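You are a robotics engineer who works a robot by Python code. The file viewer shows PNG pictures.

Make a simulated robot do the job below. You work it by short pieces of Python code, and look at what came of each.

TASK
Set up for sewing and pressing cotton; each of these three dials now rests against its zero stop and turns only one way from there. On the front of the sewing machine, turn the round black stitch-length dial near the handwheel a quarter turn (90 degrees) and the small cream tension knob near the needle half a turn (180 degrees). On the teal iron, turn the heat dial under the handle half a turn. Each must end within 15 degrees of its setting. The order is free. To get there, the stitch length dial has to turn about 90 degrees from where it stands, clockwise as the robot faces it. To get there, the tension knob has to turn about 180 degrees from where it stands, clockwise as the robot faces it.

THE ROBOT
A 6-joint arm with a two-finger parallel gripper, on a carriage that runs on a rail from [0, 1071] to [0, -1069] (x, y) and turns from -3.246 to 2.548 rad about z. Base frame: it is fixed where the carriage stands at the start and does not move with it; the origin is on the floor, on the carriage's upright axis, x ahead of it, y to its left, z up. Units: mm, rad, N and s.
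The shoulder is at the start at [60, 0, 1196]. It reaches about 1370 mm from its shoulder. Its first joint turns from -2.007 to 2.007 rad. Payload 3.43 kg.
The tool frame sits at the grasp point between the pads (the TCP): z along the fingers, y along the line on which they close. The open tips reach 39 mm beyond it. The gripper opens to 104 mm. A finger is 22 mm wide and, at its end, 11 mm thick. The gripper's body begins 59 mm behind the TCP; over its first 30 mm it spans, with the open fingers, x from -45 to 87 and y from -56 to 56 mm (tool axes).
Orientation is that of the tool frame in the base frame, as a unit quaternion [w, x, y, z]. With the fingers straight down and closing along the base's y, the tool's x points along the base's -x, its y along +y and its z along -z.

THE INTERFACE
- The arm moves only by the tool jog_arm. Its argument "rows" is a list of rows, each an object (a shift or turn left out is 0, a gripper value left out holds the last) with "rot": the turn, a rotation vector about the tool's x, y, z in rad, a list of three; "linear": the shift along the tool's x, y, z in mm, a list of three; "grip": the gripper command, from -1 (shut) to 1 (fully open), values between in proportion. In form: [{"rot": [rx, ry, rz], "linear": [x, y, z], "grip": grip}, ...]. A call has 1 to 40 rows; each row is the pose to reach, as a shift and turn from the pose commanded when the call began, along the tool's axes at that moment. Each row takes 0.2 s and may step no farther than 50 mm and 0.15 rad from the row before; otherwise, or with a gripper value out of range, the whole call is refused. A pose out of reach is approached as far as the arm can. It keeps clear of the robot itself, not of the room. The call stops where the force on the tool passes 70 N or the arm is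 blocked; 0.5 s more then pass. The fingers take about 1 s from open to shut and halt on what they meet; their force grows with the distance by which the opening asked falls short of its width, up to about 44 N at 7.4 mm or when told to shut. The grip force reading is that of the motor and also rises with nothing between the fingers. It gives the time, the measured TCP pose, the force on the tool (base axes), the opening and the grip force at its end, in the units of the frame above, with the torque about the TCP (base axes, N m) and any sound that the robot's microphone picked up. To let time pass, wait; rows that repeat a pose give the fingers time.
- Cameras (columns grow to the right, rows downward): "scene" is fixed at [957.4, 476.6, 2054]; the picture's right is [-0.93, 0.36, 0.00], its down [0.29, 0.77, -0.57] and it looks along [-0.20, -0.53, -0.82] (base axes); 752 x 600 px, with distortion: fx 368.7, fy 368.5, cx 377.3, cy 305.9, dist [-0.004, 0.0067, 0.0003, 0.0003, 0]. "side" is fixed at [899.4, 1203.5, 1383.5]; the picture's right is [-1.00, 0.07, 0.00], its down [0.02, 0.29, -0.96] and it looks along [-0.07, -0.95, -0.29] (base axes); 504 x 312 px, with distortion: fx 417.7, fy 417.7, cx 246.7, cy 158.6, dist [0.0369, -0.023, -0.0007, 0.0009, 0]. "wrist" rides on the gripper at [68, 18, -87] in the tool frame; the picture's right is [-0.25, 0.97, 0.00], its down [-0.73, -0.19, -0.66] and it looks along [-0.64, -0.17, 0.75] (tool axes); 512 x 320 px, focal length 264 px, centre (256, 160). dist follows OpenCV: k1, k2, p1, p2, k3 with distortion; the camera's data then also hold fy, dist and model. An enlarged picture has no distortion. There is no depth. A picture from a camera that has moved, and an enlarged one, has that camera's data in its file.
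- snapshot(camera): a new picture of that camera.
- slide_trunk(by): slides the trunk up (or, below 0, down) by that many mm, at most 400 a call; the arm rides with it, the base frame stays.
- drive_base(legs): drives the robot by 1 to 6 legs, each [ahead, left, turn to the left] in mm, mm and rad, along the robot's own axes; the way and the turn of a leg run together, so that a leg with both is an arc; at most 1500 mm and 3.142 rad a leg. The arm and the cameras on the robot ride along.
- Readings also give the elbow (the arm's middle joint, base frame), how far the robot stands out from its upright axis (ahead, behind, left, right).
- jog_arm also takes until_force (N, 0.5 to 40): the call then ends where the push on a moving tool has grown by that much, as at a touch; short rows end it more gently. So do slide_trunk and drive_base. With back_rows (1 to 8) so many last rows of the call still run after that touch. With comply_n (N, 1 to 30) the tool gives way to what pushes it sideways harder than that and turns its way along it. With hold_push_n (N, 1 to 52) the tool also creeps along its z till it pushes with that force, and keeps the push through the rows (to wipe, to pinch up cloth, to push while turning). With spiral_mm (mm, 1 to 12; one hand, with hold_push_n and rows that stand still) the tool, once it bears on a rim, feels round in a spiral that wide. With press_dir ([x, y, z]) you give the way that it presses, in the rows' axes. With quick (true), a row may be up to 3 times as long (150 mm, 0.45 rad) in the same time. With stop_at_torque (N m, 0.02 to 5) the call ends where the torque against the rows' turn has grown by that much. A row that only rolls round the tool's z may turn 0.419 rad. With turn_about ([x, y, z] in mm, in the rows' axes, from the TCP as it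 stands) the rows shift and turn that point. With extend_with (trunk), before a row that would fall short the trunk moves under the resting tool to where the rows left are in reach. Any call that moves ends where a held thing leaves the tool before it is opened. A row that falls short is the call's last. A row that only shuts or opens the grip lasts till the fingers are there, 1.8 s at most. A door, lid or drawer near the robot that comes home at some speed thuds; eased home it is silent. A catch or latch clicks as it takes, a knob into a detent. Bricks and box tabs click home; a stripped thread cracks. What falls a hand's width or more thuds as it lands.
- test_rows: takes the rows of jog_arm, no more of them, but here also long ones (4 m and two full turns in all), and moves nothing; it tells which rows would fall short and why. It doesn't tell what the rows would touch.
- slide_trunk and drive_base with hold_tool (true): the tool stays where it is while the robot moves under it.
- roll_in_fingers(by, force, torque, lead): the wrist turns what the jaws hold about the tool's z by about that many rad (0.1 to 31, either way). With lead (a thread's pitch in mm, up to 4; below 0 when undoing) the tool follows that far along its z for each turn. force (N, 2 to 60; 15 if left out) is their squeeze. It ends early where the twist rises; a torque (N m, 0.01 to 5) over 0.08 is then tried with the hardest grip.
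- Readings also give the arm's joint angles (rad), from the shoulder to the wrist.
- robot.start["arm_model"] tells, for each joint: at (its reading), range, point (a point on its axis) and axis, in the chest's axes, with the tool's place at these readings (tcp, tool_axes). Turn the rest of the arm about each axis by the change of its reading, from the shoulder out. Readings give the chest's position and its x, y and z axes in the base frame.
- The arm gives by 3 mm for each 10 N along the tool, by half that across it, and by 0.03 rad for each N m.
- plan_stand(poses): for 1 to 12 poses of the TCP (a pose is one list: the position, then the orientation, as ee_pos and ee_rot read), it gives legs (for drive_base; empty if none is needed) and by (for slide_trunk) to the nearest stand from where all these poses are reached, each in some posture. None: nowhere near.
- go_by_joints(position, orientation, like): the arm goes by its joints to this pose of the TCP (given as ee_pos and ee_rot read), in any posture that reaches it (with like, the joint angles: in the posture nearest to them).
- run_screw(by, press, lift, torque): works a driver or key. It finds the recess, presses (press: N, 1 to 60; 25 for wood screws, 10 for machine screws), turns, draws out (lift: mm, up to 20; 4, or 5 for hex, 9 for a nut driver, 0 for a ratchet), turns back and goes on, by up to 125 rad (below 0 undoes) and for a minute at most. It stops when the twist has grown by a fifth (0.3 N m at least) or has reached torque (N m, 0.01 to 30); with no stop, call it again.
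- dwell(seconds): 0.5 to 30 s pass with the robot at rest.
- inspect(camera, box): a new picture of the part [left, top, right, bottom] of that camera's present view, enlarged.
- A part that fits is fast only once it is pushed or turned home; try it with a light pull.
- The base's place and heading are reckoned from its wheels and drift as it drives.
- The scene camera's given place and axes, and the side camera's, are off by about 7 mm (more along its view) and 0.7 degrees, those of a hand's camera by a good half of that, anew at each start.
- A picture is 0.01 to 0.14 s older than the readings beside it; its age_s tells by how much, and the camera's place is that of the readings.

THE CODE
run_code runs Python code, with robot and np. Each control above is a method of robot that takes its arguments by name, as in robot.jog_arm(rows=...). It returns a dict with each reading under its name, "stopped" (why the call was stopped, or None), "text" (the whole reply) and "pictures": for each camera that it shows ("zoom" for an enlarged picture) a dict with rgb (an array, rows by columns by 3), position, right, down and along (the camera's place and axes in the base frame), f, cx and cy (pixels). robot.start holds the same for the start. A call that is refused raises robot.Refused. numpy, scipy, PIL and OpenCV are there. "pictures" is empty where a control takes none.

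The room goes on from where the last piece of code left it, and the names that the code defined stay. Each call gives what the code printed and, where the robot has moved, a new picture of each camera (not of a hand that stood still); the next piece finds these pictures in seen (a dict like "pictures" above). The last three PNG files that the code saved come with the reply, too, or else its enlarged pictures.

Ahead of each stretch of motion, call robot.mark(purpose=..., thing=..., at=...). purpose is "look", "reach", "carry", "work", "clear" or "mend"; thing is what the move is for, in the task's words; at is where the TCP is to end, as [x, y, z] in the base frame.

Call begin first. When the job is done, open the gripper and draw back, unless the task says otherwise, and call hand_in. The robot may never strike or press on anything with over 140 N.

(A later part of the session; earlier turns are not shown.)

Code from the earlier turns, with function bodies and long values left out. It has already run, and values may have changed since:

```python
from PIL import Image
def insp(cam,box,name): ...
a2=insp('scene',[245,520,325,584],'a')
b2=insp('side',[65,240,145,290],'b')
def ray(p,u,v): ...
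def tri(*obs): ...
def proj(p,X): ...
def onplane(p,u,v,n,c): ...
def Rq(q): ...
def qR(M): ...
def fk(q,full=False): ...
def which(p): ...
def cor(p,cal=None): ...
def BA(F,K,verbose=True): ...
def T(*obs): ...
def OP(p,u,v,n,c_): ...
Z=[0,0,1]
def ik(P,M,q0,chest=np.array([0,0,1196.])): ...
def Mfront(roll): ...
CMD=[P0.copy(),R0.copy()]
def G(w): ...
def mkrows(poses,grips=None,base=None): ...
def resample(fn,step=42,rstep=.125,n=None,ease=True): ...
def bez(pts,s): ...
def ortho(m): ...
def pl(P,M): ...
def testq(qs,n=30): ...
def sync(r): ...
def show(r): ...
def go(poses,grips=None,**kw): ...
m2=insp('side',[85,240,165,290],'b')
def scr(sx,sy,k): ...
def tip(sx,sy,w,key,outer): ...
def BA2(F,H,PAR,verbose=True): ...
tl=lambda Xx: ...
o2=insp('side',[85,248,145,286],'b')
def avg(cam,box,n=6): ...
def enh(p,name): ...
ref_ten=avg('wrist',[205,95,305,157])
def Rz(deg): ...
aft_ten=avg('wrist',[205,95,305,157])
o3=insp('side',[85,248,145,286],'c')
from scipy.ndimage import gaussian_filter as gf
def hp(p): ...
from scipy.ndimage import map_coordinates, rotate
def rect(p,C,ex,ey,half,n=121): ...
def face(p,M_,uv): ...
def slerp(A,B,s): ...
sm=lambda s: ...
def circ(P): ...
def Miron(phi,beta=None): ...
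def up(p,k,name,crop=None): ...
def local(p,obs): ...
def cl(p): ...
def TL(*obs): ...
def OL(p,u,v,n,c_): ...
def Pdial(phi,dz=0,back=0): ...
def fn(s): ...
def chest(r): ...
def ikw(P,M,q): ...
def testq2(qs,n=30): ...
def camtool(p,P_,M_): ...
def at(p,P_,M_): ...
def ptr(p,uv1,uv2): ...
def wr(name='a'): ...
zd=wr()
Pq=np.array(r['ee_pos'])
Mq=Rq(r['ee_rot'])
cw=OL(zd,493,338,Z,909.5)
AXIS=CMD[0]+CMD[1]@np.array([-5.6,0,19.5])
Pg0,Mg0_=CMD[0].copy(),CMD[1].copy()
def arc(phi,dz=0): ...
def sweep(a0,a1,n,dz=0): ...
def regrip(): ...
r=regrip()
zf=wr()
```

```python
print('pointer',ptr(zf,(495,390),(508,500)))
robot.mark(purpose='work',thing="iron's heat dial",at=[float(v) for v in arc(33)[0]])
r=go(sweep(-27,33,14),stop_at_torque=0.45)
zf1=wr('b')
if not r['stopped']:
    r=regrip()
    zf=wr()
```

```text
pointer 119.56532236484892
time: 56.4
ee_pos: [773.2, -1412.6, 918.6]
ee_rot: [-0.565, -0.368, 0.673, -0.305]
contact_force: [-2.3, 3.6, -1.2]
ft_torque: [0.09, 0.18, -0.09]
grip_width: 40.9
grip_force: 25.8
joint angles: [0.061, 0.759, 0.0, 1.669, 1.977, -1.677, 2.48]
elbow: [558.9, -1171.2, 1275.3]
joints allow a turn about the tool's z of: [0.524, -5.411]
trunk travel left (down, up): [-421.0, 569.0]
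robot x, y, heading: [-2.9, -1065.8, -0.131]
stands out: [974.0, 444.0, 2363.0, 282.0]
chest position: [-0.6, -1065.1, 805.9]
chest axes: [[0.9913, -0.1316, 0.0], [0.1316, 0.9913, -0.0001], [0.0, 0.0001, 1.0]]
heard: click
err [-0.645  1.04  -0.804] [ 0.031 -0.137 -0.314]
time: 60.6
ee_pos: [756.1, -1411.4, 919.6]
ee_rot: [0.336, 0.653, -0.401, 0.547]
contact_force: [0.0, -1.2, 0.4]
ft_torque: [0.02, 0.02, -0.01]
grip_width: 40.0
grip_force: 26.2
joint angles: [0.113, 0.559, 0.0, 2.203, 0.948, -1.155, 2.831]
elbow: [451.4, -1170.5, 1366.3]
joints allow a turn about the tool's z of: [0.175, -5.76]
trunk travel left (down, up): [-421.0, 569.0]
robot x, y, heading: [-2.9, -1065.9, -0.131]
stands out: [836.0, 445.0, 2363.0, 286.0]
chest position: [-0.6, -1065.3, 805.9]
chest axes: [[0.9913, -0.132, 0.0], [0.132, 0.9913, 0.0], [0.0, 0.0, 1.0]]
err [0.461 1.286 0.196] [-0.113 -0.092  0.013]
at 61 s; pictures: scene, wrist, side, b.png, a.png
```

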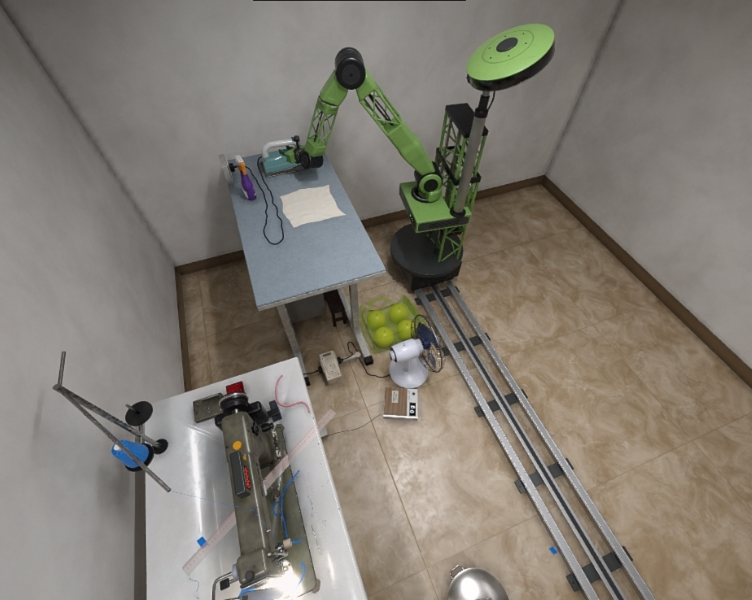

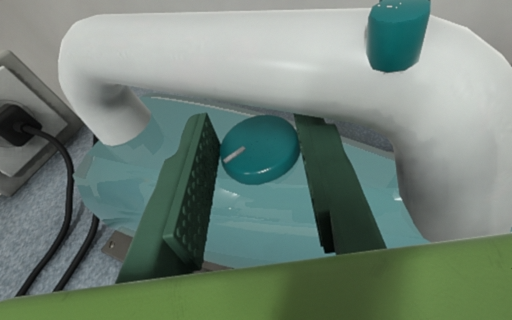

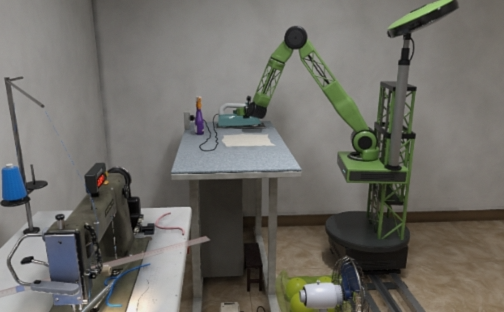

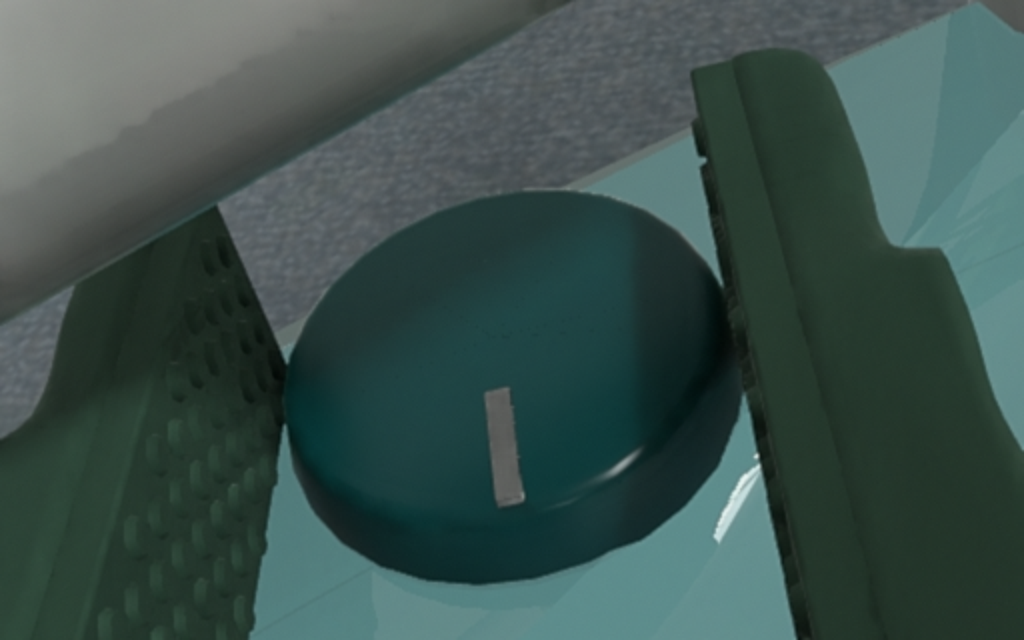

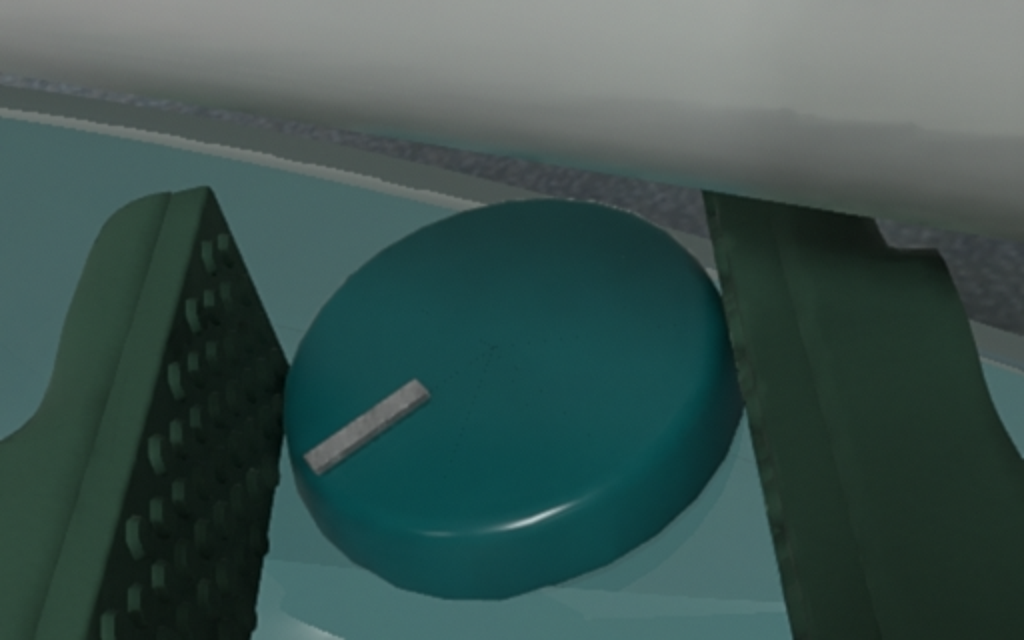

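```python
ang=ptr(zf,(422,385),(313,462));print('pointer',ang)
left=float(np.clip(ang-0.7,55,62));print(left)
robot.mark(purpose='work',thing="iron's heat dial",at=[float(v) for v in arc(-27+left)[0]])
r=go(sweep(-27,-27+left,14),stop_at_torque=0.45)
zf=wr()
```

```text
pointer 59.47534889473024
58.775348894730236
time: 63.6
ee_pos: [770.9, -1413.0, 918.5]
ee_rot: [-0.562, -0.374, 0.669, -0.31]
contact_force: [-4.1, 2.3, 0.9]
ft_torque: [0.17, 0.14, -0.1]
grip_width: 40.0
grip_force: 25.4
joint angles: [0.059, 0.756, 0.0, 1.677, 1.965, -1.667, 2.48]
elbow: [556.9, -1167.8, 1276.2]
joints allow a turn about the tool's z of: [0.524, -5.411]
trunk travel left (down, up): [-421.0, 569.0]
robot x, y, heading: [-2.9, -1065.8, -0.131]
stands out: [971.0, 445.0, 2363.0, 282.0]
chest position: [-0.8, -1065.2, 806.0]
chest axes: [[0.9913, -0.1319, 0.0002], [0.1319, 0.9913, 0.0], [-0.0002, 0.0001, 1.0]]
heard: click
err [-2.616  0.431 -0.904] [-0.134 -0.114 -0.302]
at 64 s; pictures: scene, wrist, side, a.png
```

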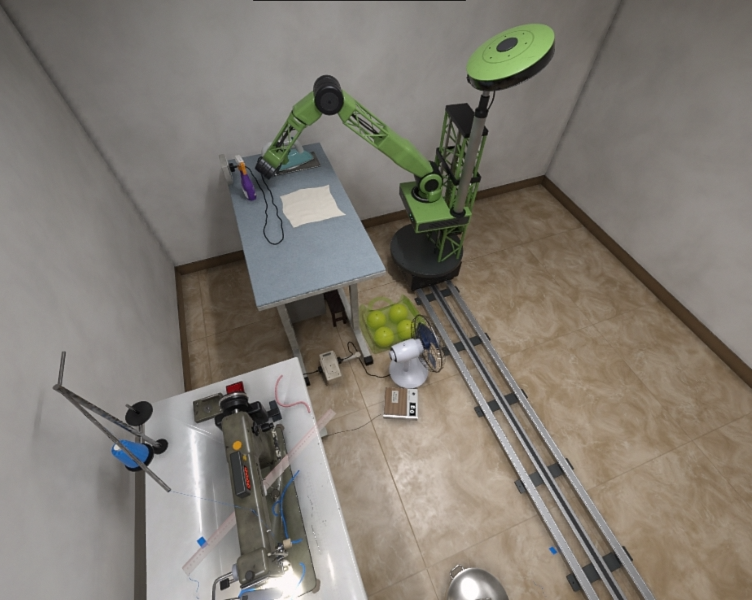

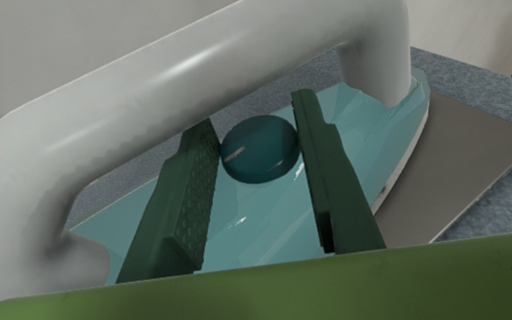

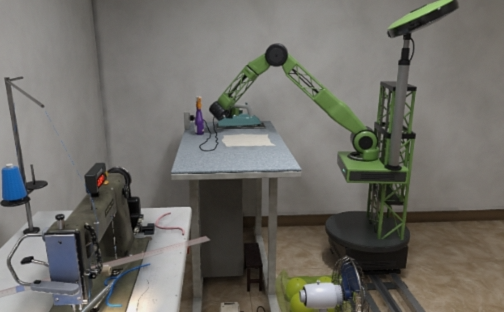

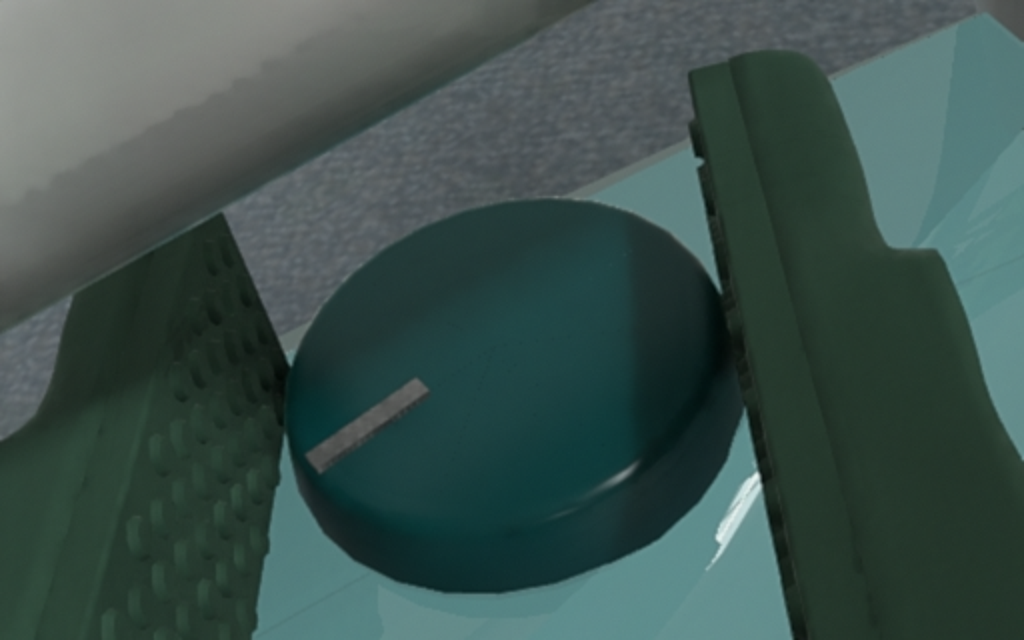

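```python
print('pointer',ptr(zf,(421,383),(312,461)))
ph0=-27+left;gp=np.array([-5.6,0,19.5]);zb_=Miron(28)[:,2]
def fn(s):
    g=bez([AXIS,AXIS-55*zb_+[0,0,2],AXIS+[10,140,45],AXIS+[-10,210,150]],s);M_=Miron(ph0+(0-ph0)*(1-(1-s)**1.6))
    return g-M_@gp,M_
fp=np.array([[x,sy*y,z] for x in (-10.5,10.5) for sy in (-1,1) for z in np.linspace(-55,31,30) for y in (27,37.5 if z>3 else 41.5)])
for s in (0,.03,.06,.1,.15,.2,.3,.4,.6,.8,1):
    p,m=fn(s);w_=p+fp@m.T;d=w_-[763.8,-1428.5,909.5]
    dial=np.hypot(np.maximum(np.hypot(d[:,0],d[:,1])-20.6,0),np.maximum(d[:,2],0)).min()
    hd=(np.hypot(d[:,1],d[:,2]-46-.05*d[:,0])-16).min()
    print(s,p,'wrist',p-215*m[:,2],round(dial,1),round(hd,1))
poses=[fn(s) for s in (.04,.11,.2,.32,.45,.58,.71,.83,.92,.975,1)]
print(robot.test_rows(rows=mkrows(poses))['text'])
```

```text
pointer 1.4655143292074073
0 [  773.516 -1413.431   919.404] wrist [  885.013 -1233.433   956.739] 6.1 10.1
0.03 [  775.283 -1408.761   920.504] wrist [  881.993 -1225.884   957.839] 6.4 10.1
0.06 [  776.837 -1403.878   921.731] wrist [  878.776 -1218.299   959.065] 6.0 10.0
0.1 [  778.588 -1397.053   923.576] wrist [  874.205 -1208.139   960.91 ] 6.1 9.8
0.15 [  780.283 -1388.05    926.248] wrist [  868.087 -1195.38    963.582] 8.8 9.0
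0.2 [  781.459 -1378.57    929.36 ] wrist [  861.58  -1182.581   966.694] 14.4 7.9
0.3 [  782.37  -1358.367   937.053] wrist [  847.651 -1156.947   974.387] 31.2 15.9
0.4 [  781.561 -1336.823   946.954] wrist [  832.9   -1131.408   984.289] 52.3 35.5
0.6 [  775.726 -1291.235   974.571] wrist [  802.758 -1081.234  1011.905] 103.0 86.7
0.8 [  765.846 -1244.844  1014.593] wrist [  774.785 -1033.299  1051.928] 162.5 142.9
1 [  753.915 -1200.699  1069.404] wrist [ 753.915 -988.965 1106.739] 230.0 205.4
would fall short: row 9, 10, 11 (row 9: the arm would meet the robot's body; short by 23.0 mm and 0.017 rad; the last pose is in reach with the trunk moved by 100.0 mm; with extend_with the robot looks for a place from which the rows are in reach)
at 64 s; pictures: scene, wrist, side
```

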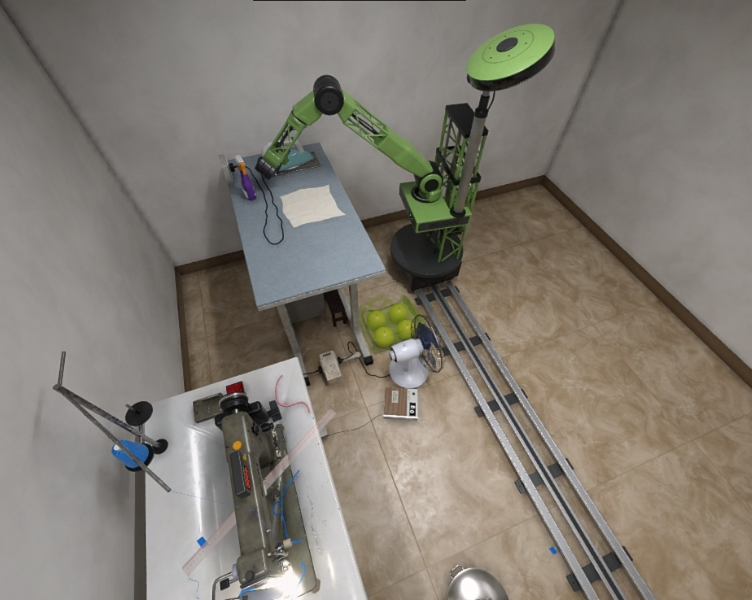

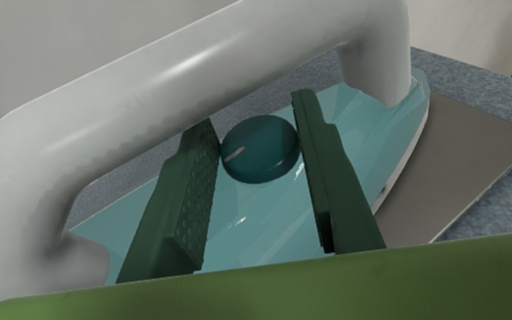

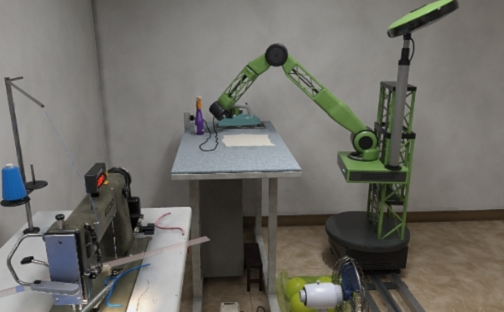

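```python
def fn(s):
    g=bez([AXIS,AXIS-55*zb_+[0,0,2],AXIS+[10,135,40],AXIS+[-10,160,200]],s);M_=Miron(ph0+(0-ph0)*(1-(1-s)**1.6))
    return g-M_@gp,M_
poses=[fn(s) for s in (.04,.11,.2,.32,.46,.6,.72,.83,.92,.975,1)]
t=robot.test_rows(rows=mkrows(poses))['text'];print(t)
if t.startswith('every'):
    robot.mark(purpose='clear',thing="iron's heat dial",at=[float(v) for v in poses[-1][0]])
    r=go([(CMD[0].copy(),CMD[1].copy())]+poses,[G(53)]+[None]*5+[1.0]*6)
    f1=insp('scene',[235,120,335,200],'a')
    f2=insp('side',[120,178,160,203],'b')
    f3=insp('side',[65,240,145,290],'c')
```

```text
every row is in reach
time: 67.2
ee_pos: [753.1, -1250.7, 1119.1]
ee_rot: [0.454, 0.543, -0.541, 0.455]
contact_force: [-0.3, 0.4, -0.8]
ft_torque: [-0.01, -0.02, -0.01]
grip_width: 104.2
grip_force: 0.0
joint angles: [-0.182, 0.407, 0.0, 1.874, 1.735, -1.491, 2.279]
elbow: [372.8, -1057.8, 1421.7]
joints allow a turn about the tool's z of: [0.698, -5.236]
trunk travel left (down, up): [-421.0, 569.0]
robot x, y, heading: [-2.9, -1065.8, -0.131]
stands out: [840.0, 445.0, 2363.0, 249.0]
chest position: [-0.6, -1065.3, 805.9]
chest axes: [[0.9913, -0.1319, -0.0001], [0.1319, 0.9913, 0.0], [0.0001, 0.0, 1.0]]
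err [-0.815 -0.001 -0.304] [ 0.166 -0.036 -0.072]
at 67 s; pictures: scene, wrist, side, a.png, b.png, c.png
```

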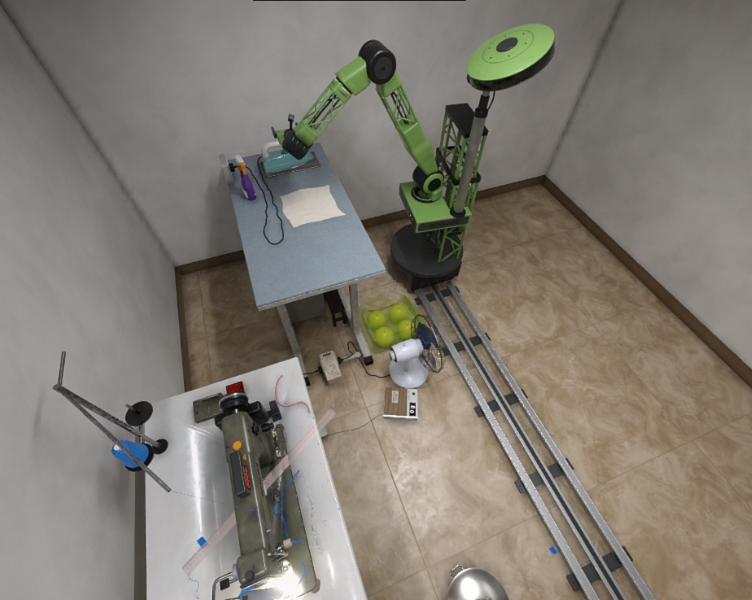

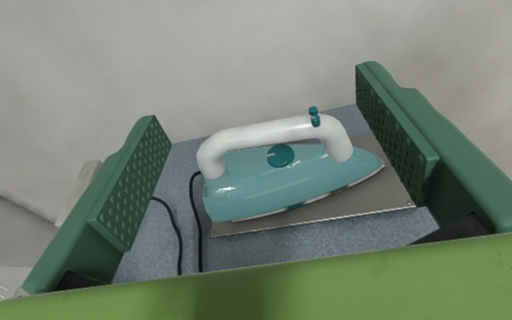

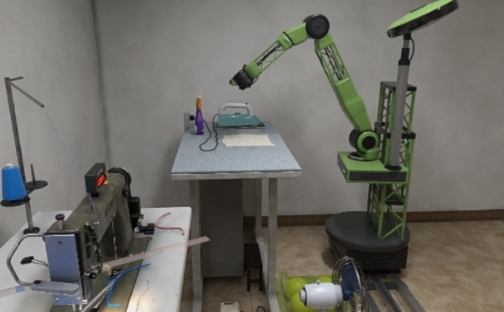

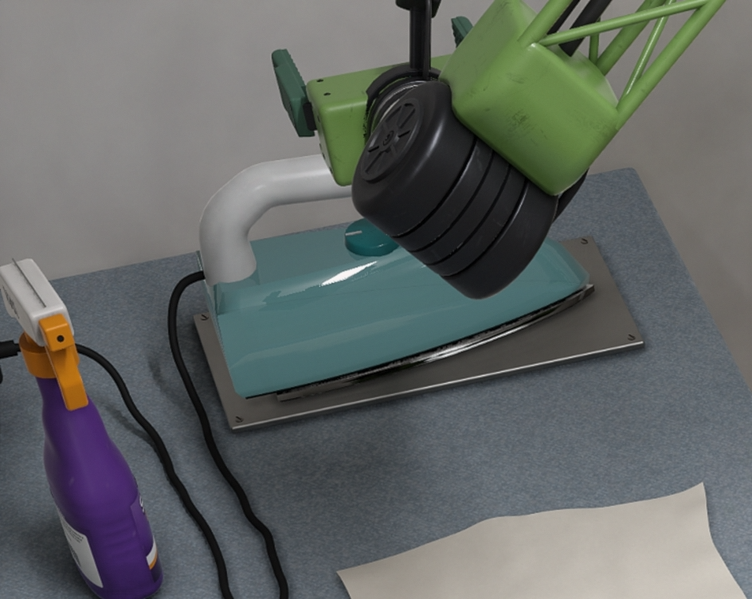

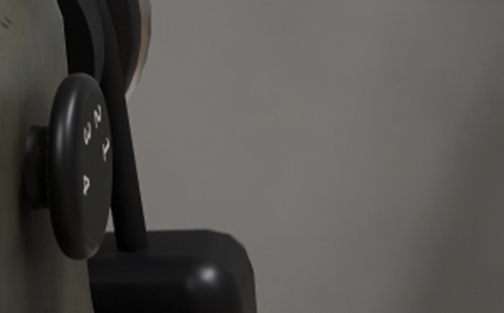

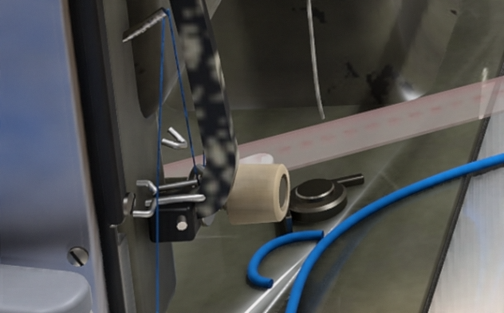

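```python
fw_=at(up(avg('wrist',[240,130,326,184],2),2,'a'),np.array(r['ee_pos']),Rq(r['ee_rot']))
im=fw_['rgb'].astype(float);cx_,cy_=proj(cl(fw_),[763.8,-1428.5,909.5])
yy,xx=np.mgrid[:im.shape[0],:im.shape[1]]
m=(im[...,0]>.85*im[...,1])&(im[...,0]>90)&(np.abs(yy-cy_-10)<60)&(np.abs(xx-cx_)<170)
pts=np.array([OL(fw_,u,v,Z,909.8)[:2] for u,v in zip(xx[m],yy[m])]);d=np.linalg.svd(pts-pts.mean(0),full_matrices=False)[2][0]
print('pointer',np.degrees(np.arctan(d[1]/d[0])),pts.mean(0))
now=avg('side',[65,240,145,290],4)
def unwrap(p):
    th=np.radians(np.linspace(-25,85,160));xs=np.linspace(3,16,100);Tt,Xx=np.meshgrid(th,xs)
    Pw=np.stack([1149.3+Xx,332.7+10.8*np.cos(Tt),862.6+10.8*np.sin(Tt)],-1);uv=proj(cor(p),Pw.reshape(-1,3))
    g=np.log(map_coordinates(np.asarray(p['rgb'],float).mean(2),[uv[:,1],uv[:,0]],order=1).reshape(Tt.shape));return gf(g,2)-gf(g,8)
U=[unwrap(p) for p in (b2,m2,o2,o3,f3,now)]
print(np.corrcoef([u[12:-12,12:85].ravel() for u in U]))
Image.fromarray(np.clip(128+np.vstack([np.hstack(U[:3]),np.hstack(U[3:])])*7000,0,255).astype(np.uint8)).resize((1200,500),Image.BICUBIC).save('b.png')
```

```text
pointer 1.2288533309816858 [  776.06  -1429.897]
[[1.    0.772 0.502 0.446 0.957 0.961]
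 [0.772 1.    0.492 0.515 0.766 0.781]
 [0.502 0.492 1.    0.638 0.464 0.489]
 [0.446 0.515 0.638 1.    0.419 0.431]
 [0.957 0.766 0.464 0.419 1.    0.981]
 [0.961 0.781 0.489 0.431 0.981 1.   ]]
at 67 s; pictures: a.png, b.png
```

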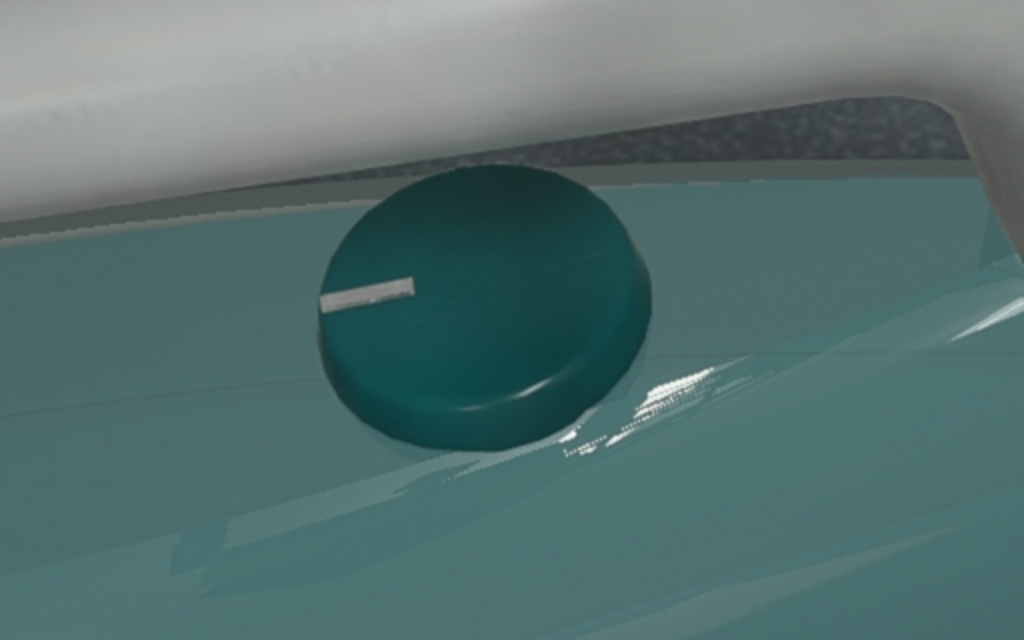

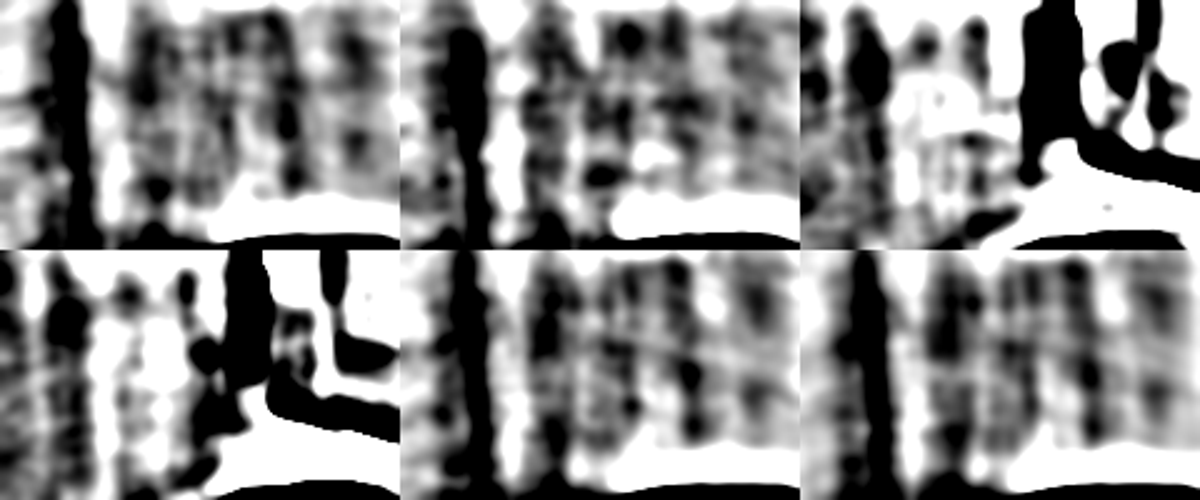

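```python
def dif(p,q,crop,k=4,gain=3500):
    a_=np.log(np.asarray(p['rgb'],float).mean(2)+15);b_=np.log(np.asarray(q['rgb'],float).mean(2)+15);d=b_-a_;d=gf(d,.9)-gf(d,12)
    x0,y0,x1,y1=crop
    return np.kron(np.clip(128+d[y0:y1,x0:x1]*gain,0,255),np.ones((k,k))).astype(np.uint8)
nsc=avg('scene',[245,520,325,584],4);nsc1=robot.inspect(camera='scene',box=[245,520,325,584])['pictures']['zoom']
Image.fromarray(np.hstack([dif(b2,now,(190,135,320,250)),dif(f3,now,(190,135,320,250))])).save('a.png')
Image.fromarray(np.hstack([dif(a2,nsc,(310,150,460,300)),dif(nsc1,nsc,(310,150,460,300))])).save('b.png')
Image.fromarray(np.hstack([np.clip(p['rgb'][:,130:360]/p['rgb'][60:110,200:300].mean()*140,0,255) for p in (ref_ten,aft_ten)]).astype(np.uint8)).resize((1150,800),Image.BICUBIC).save('c.png')
```

```text
at 67 s; pictures: a.png, b.png, c.png
```

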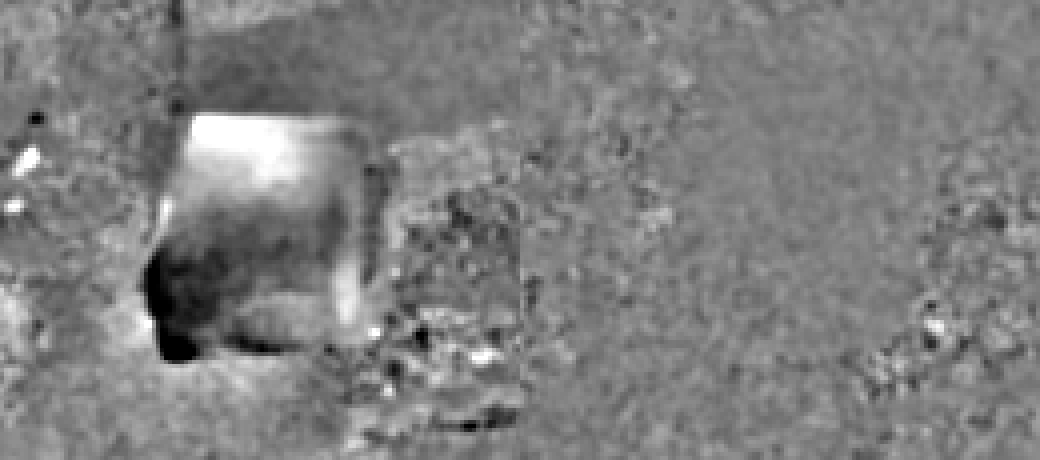

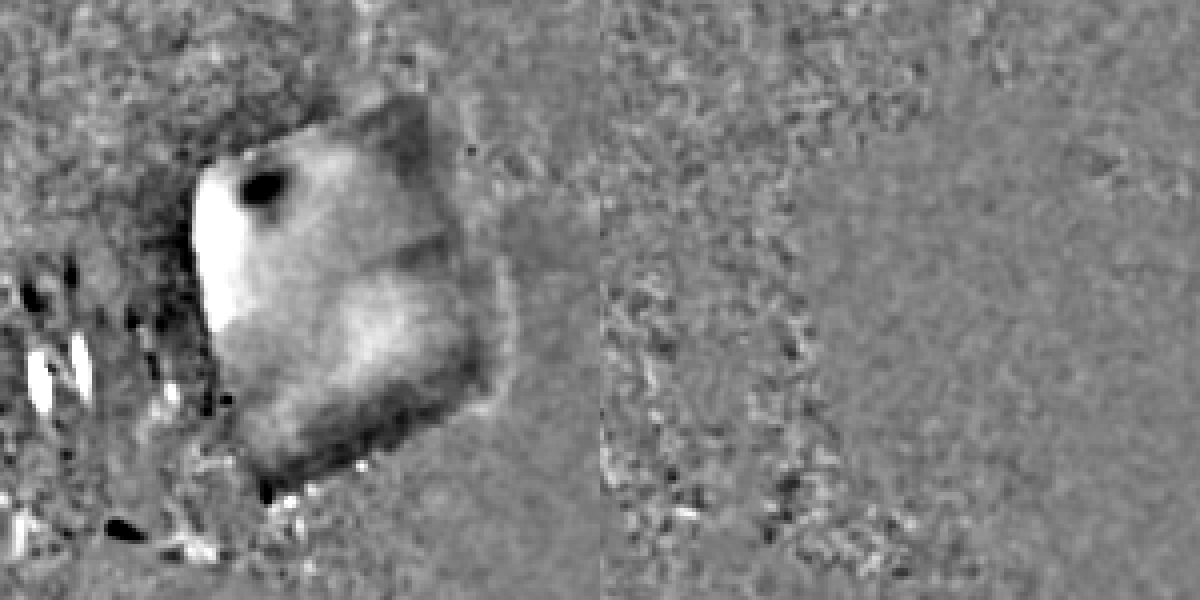

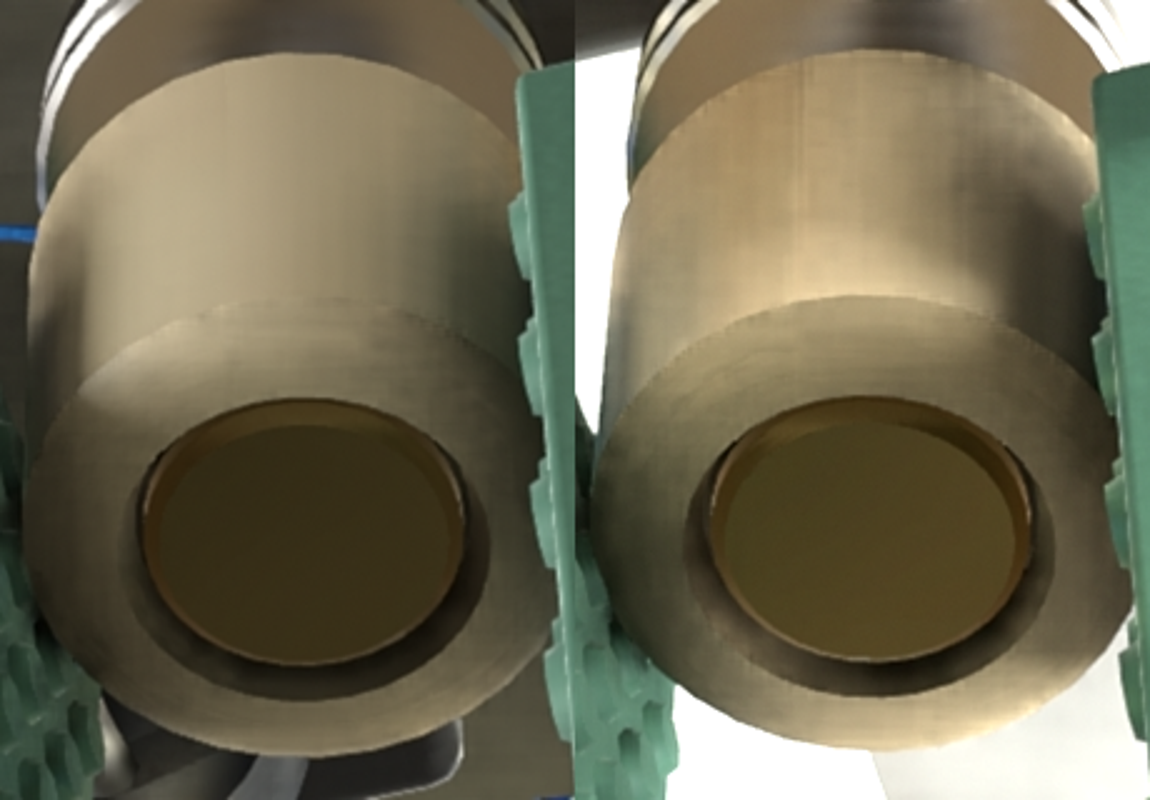

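Request:
hand_in()

```text
Handed in.
```

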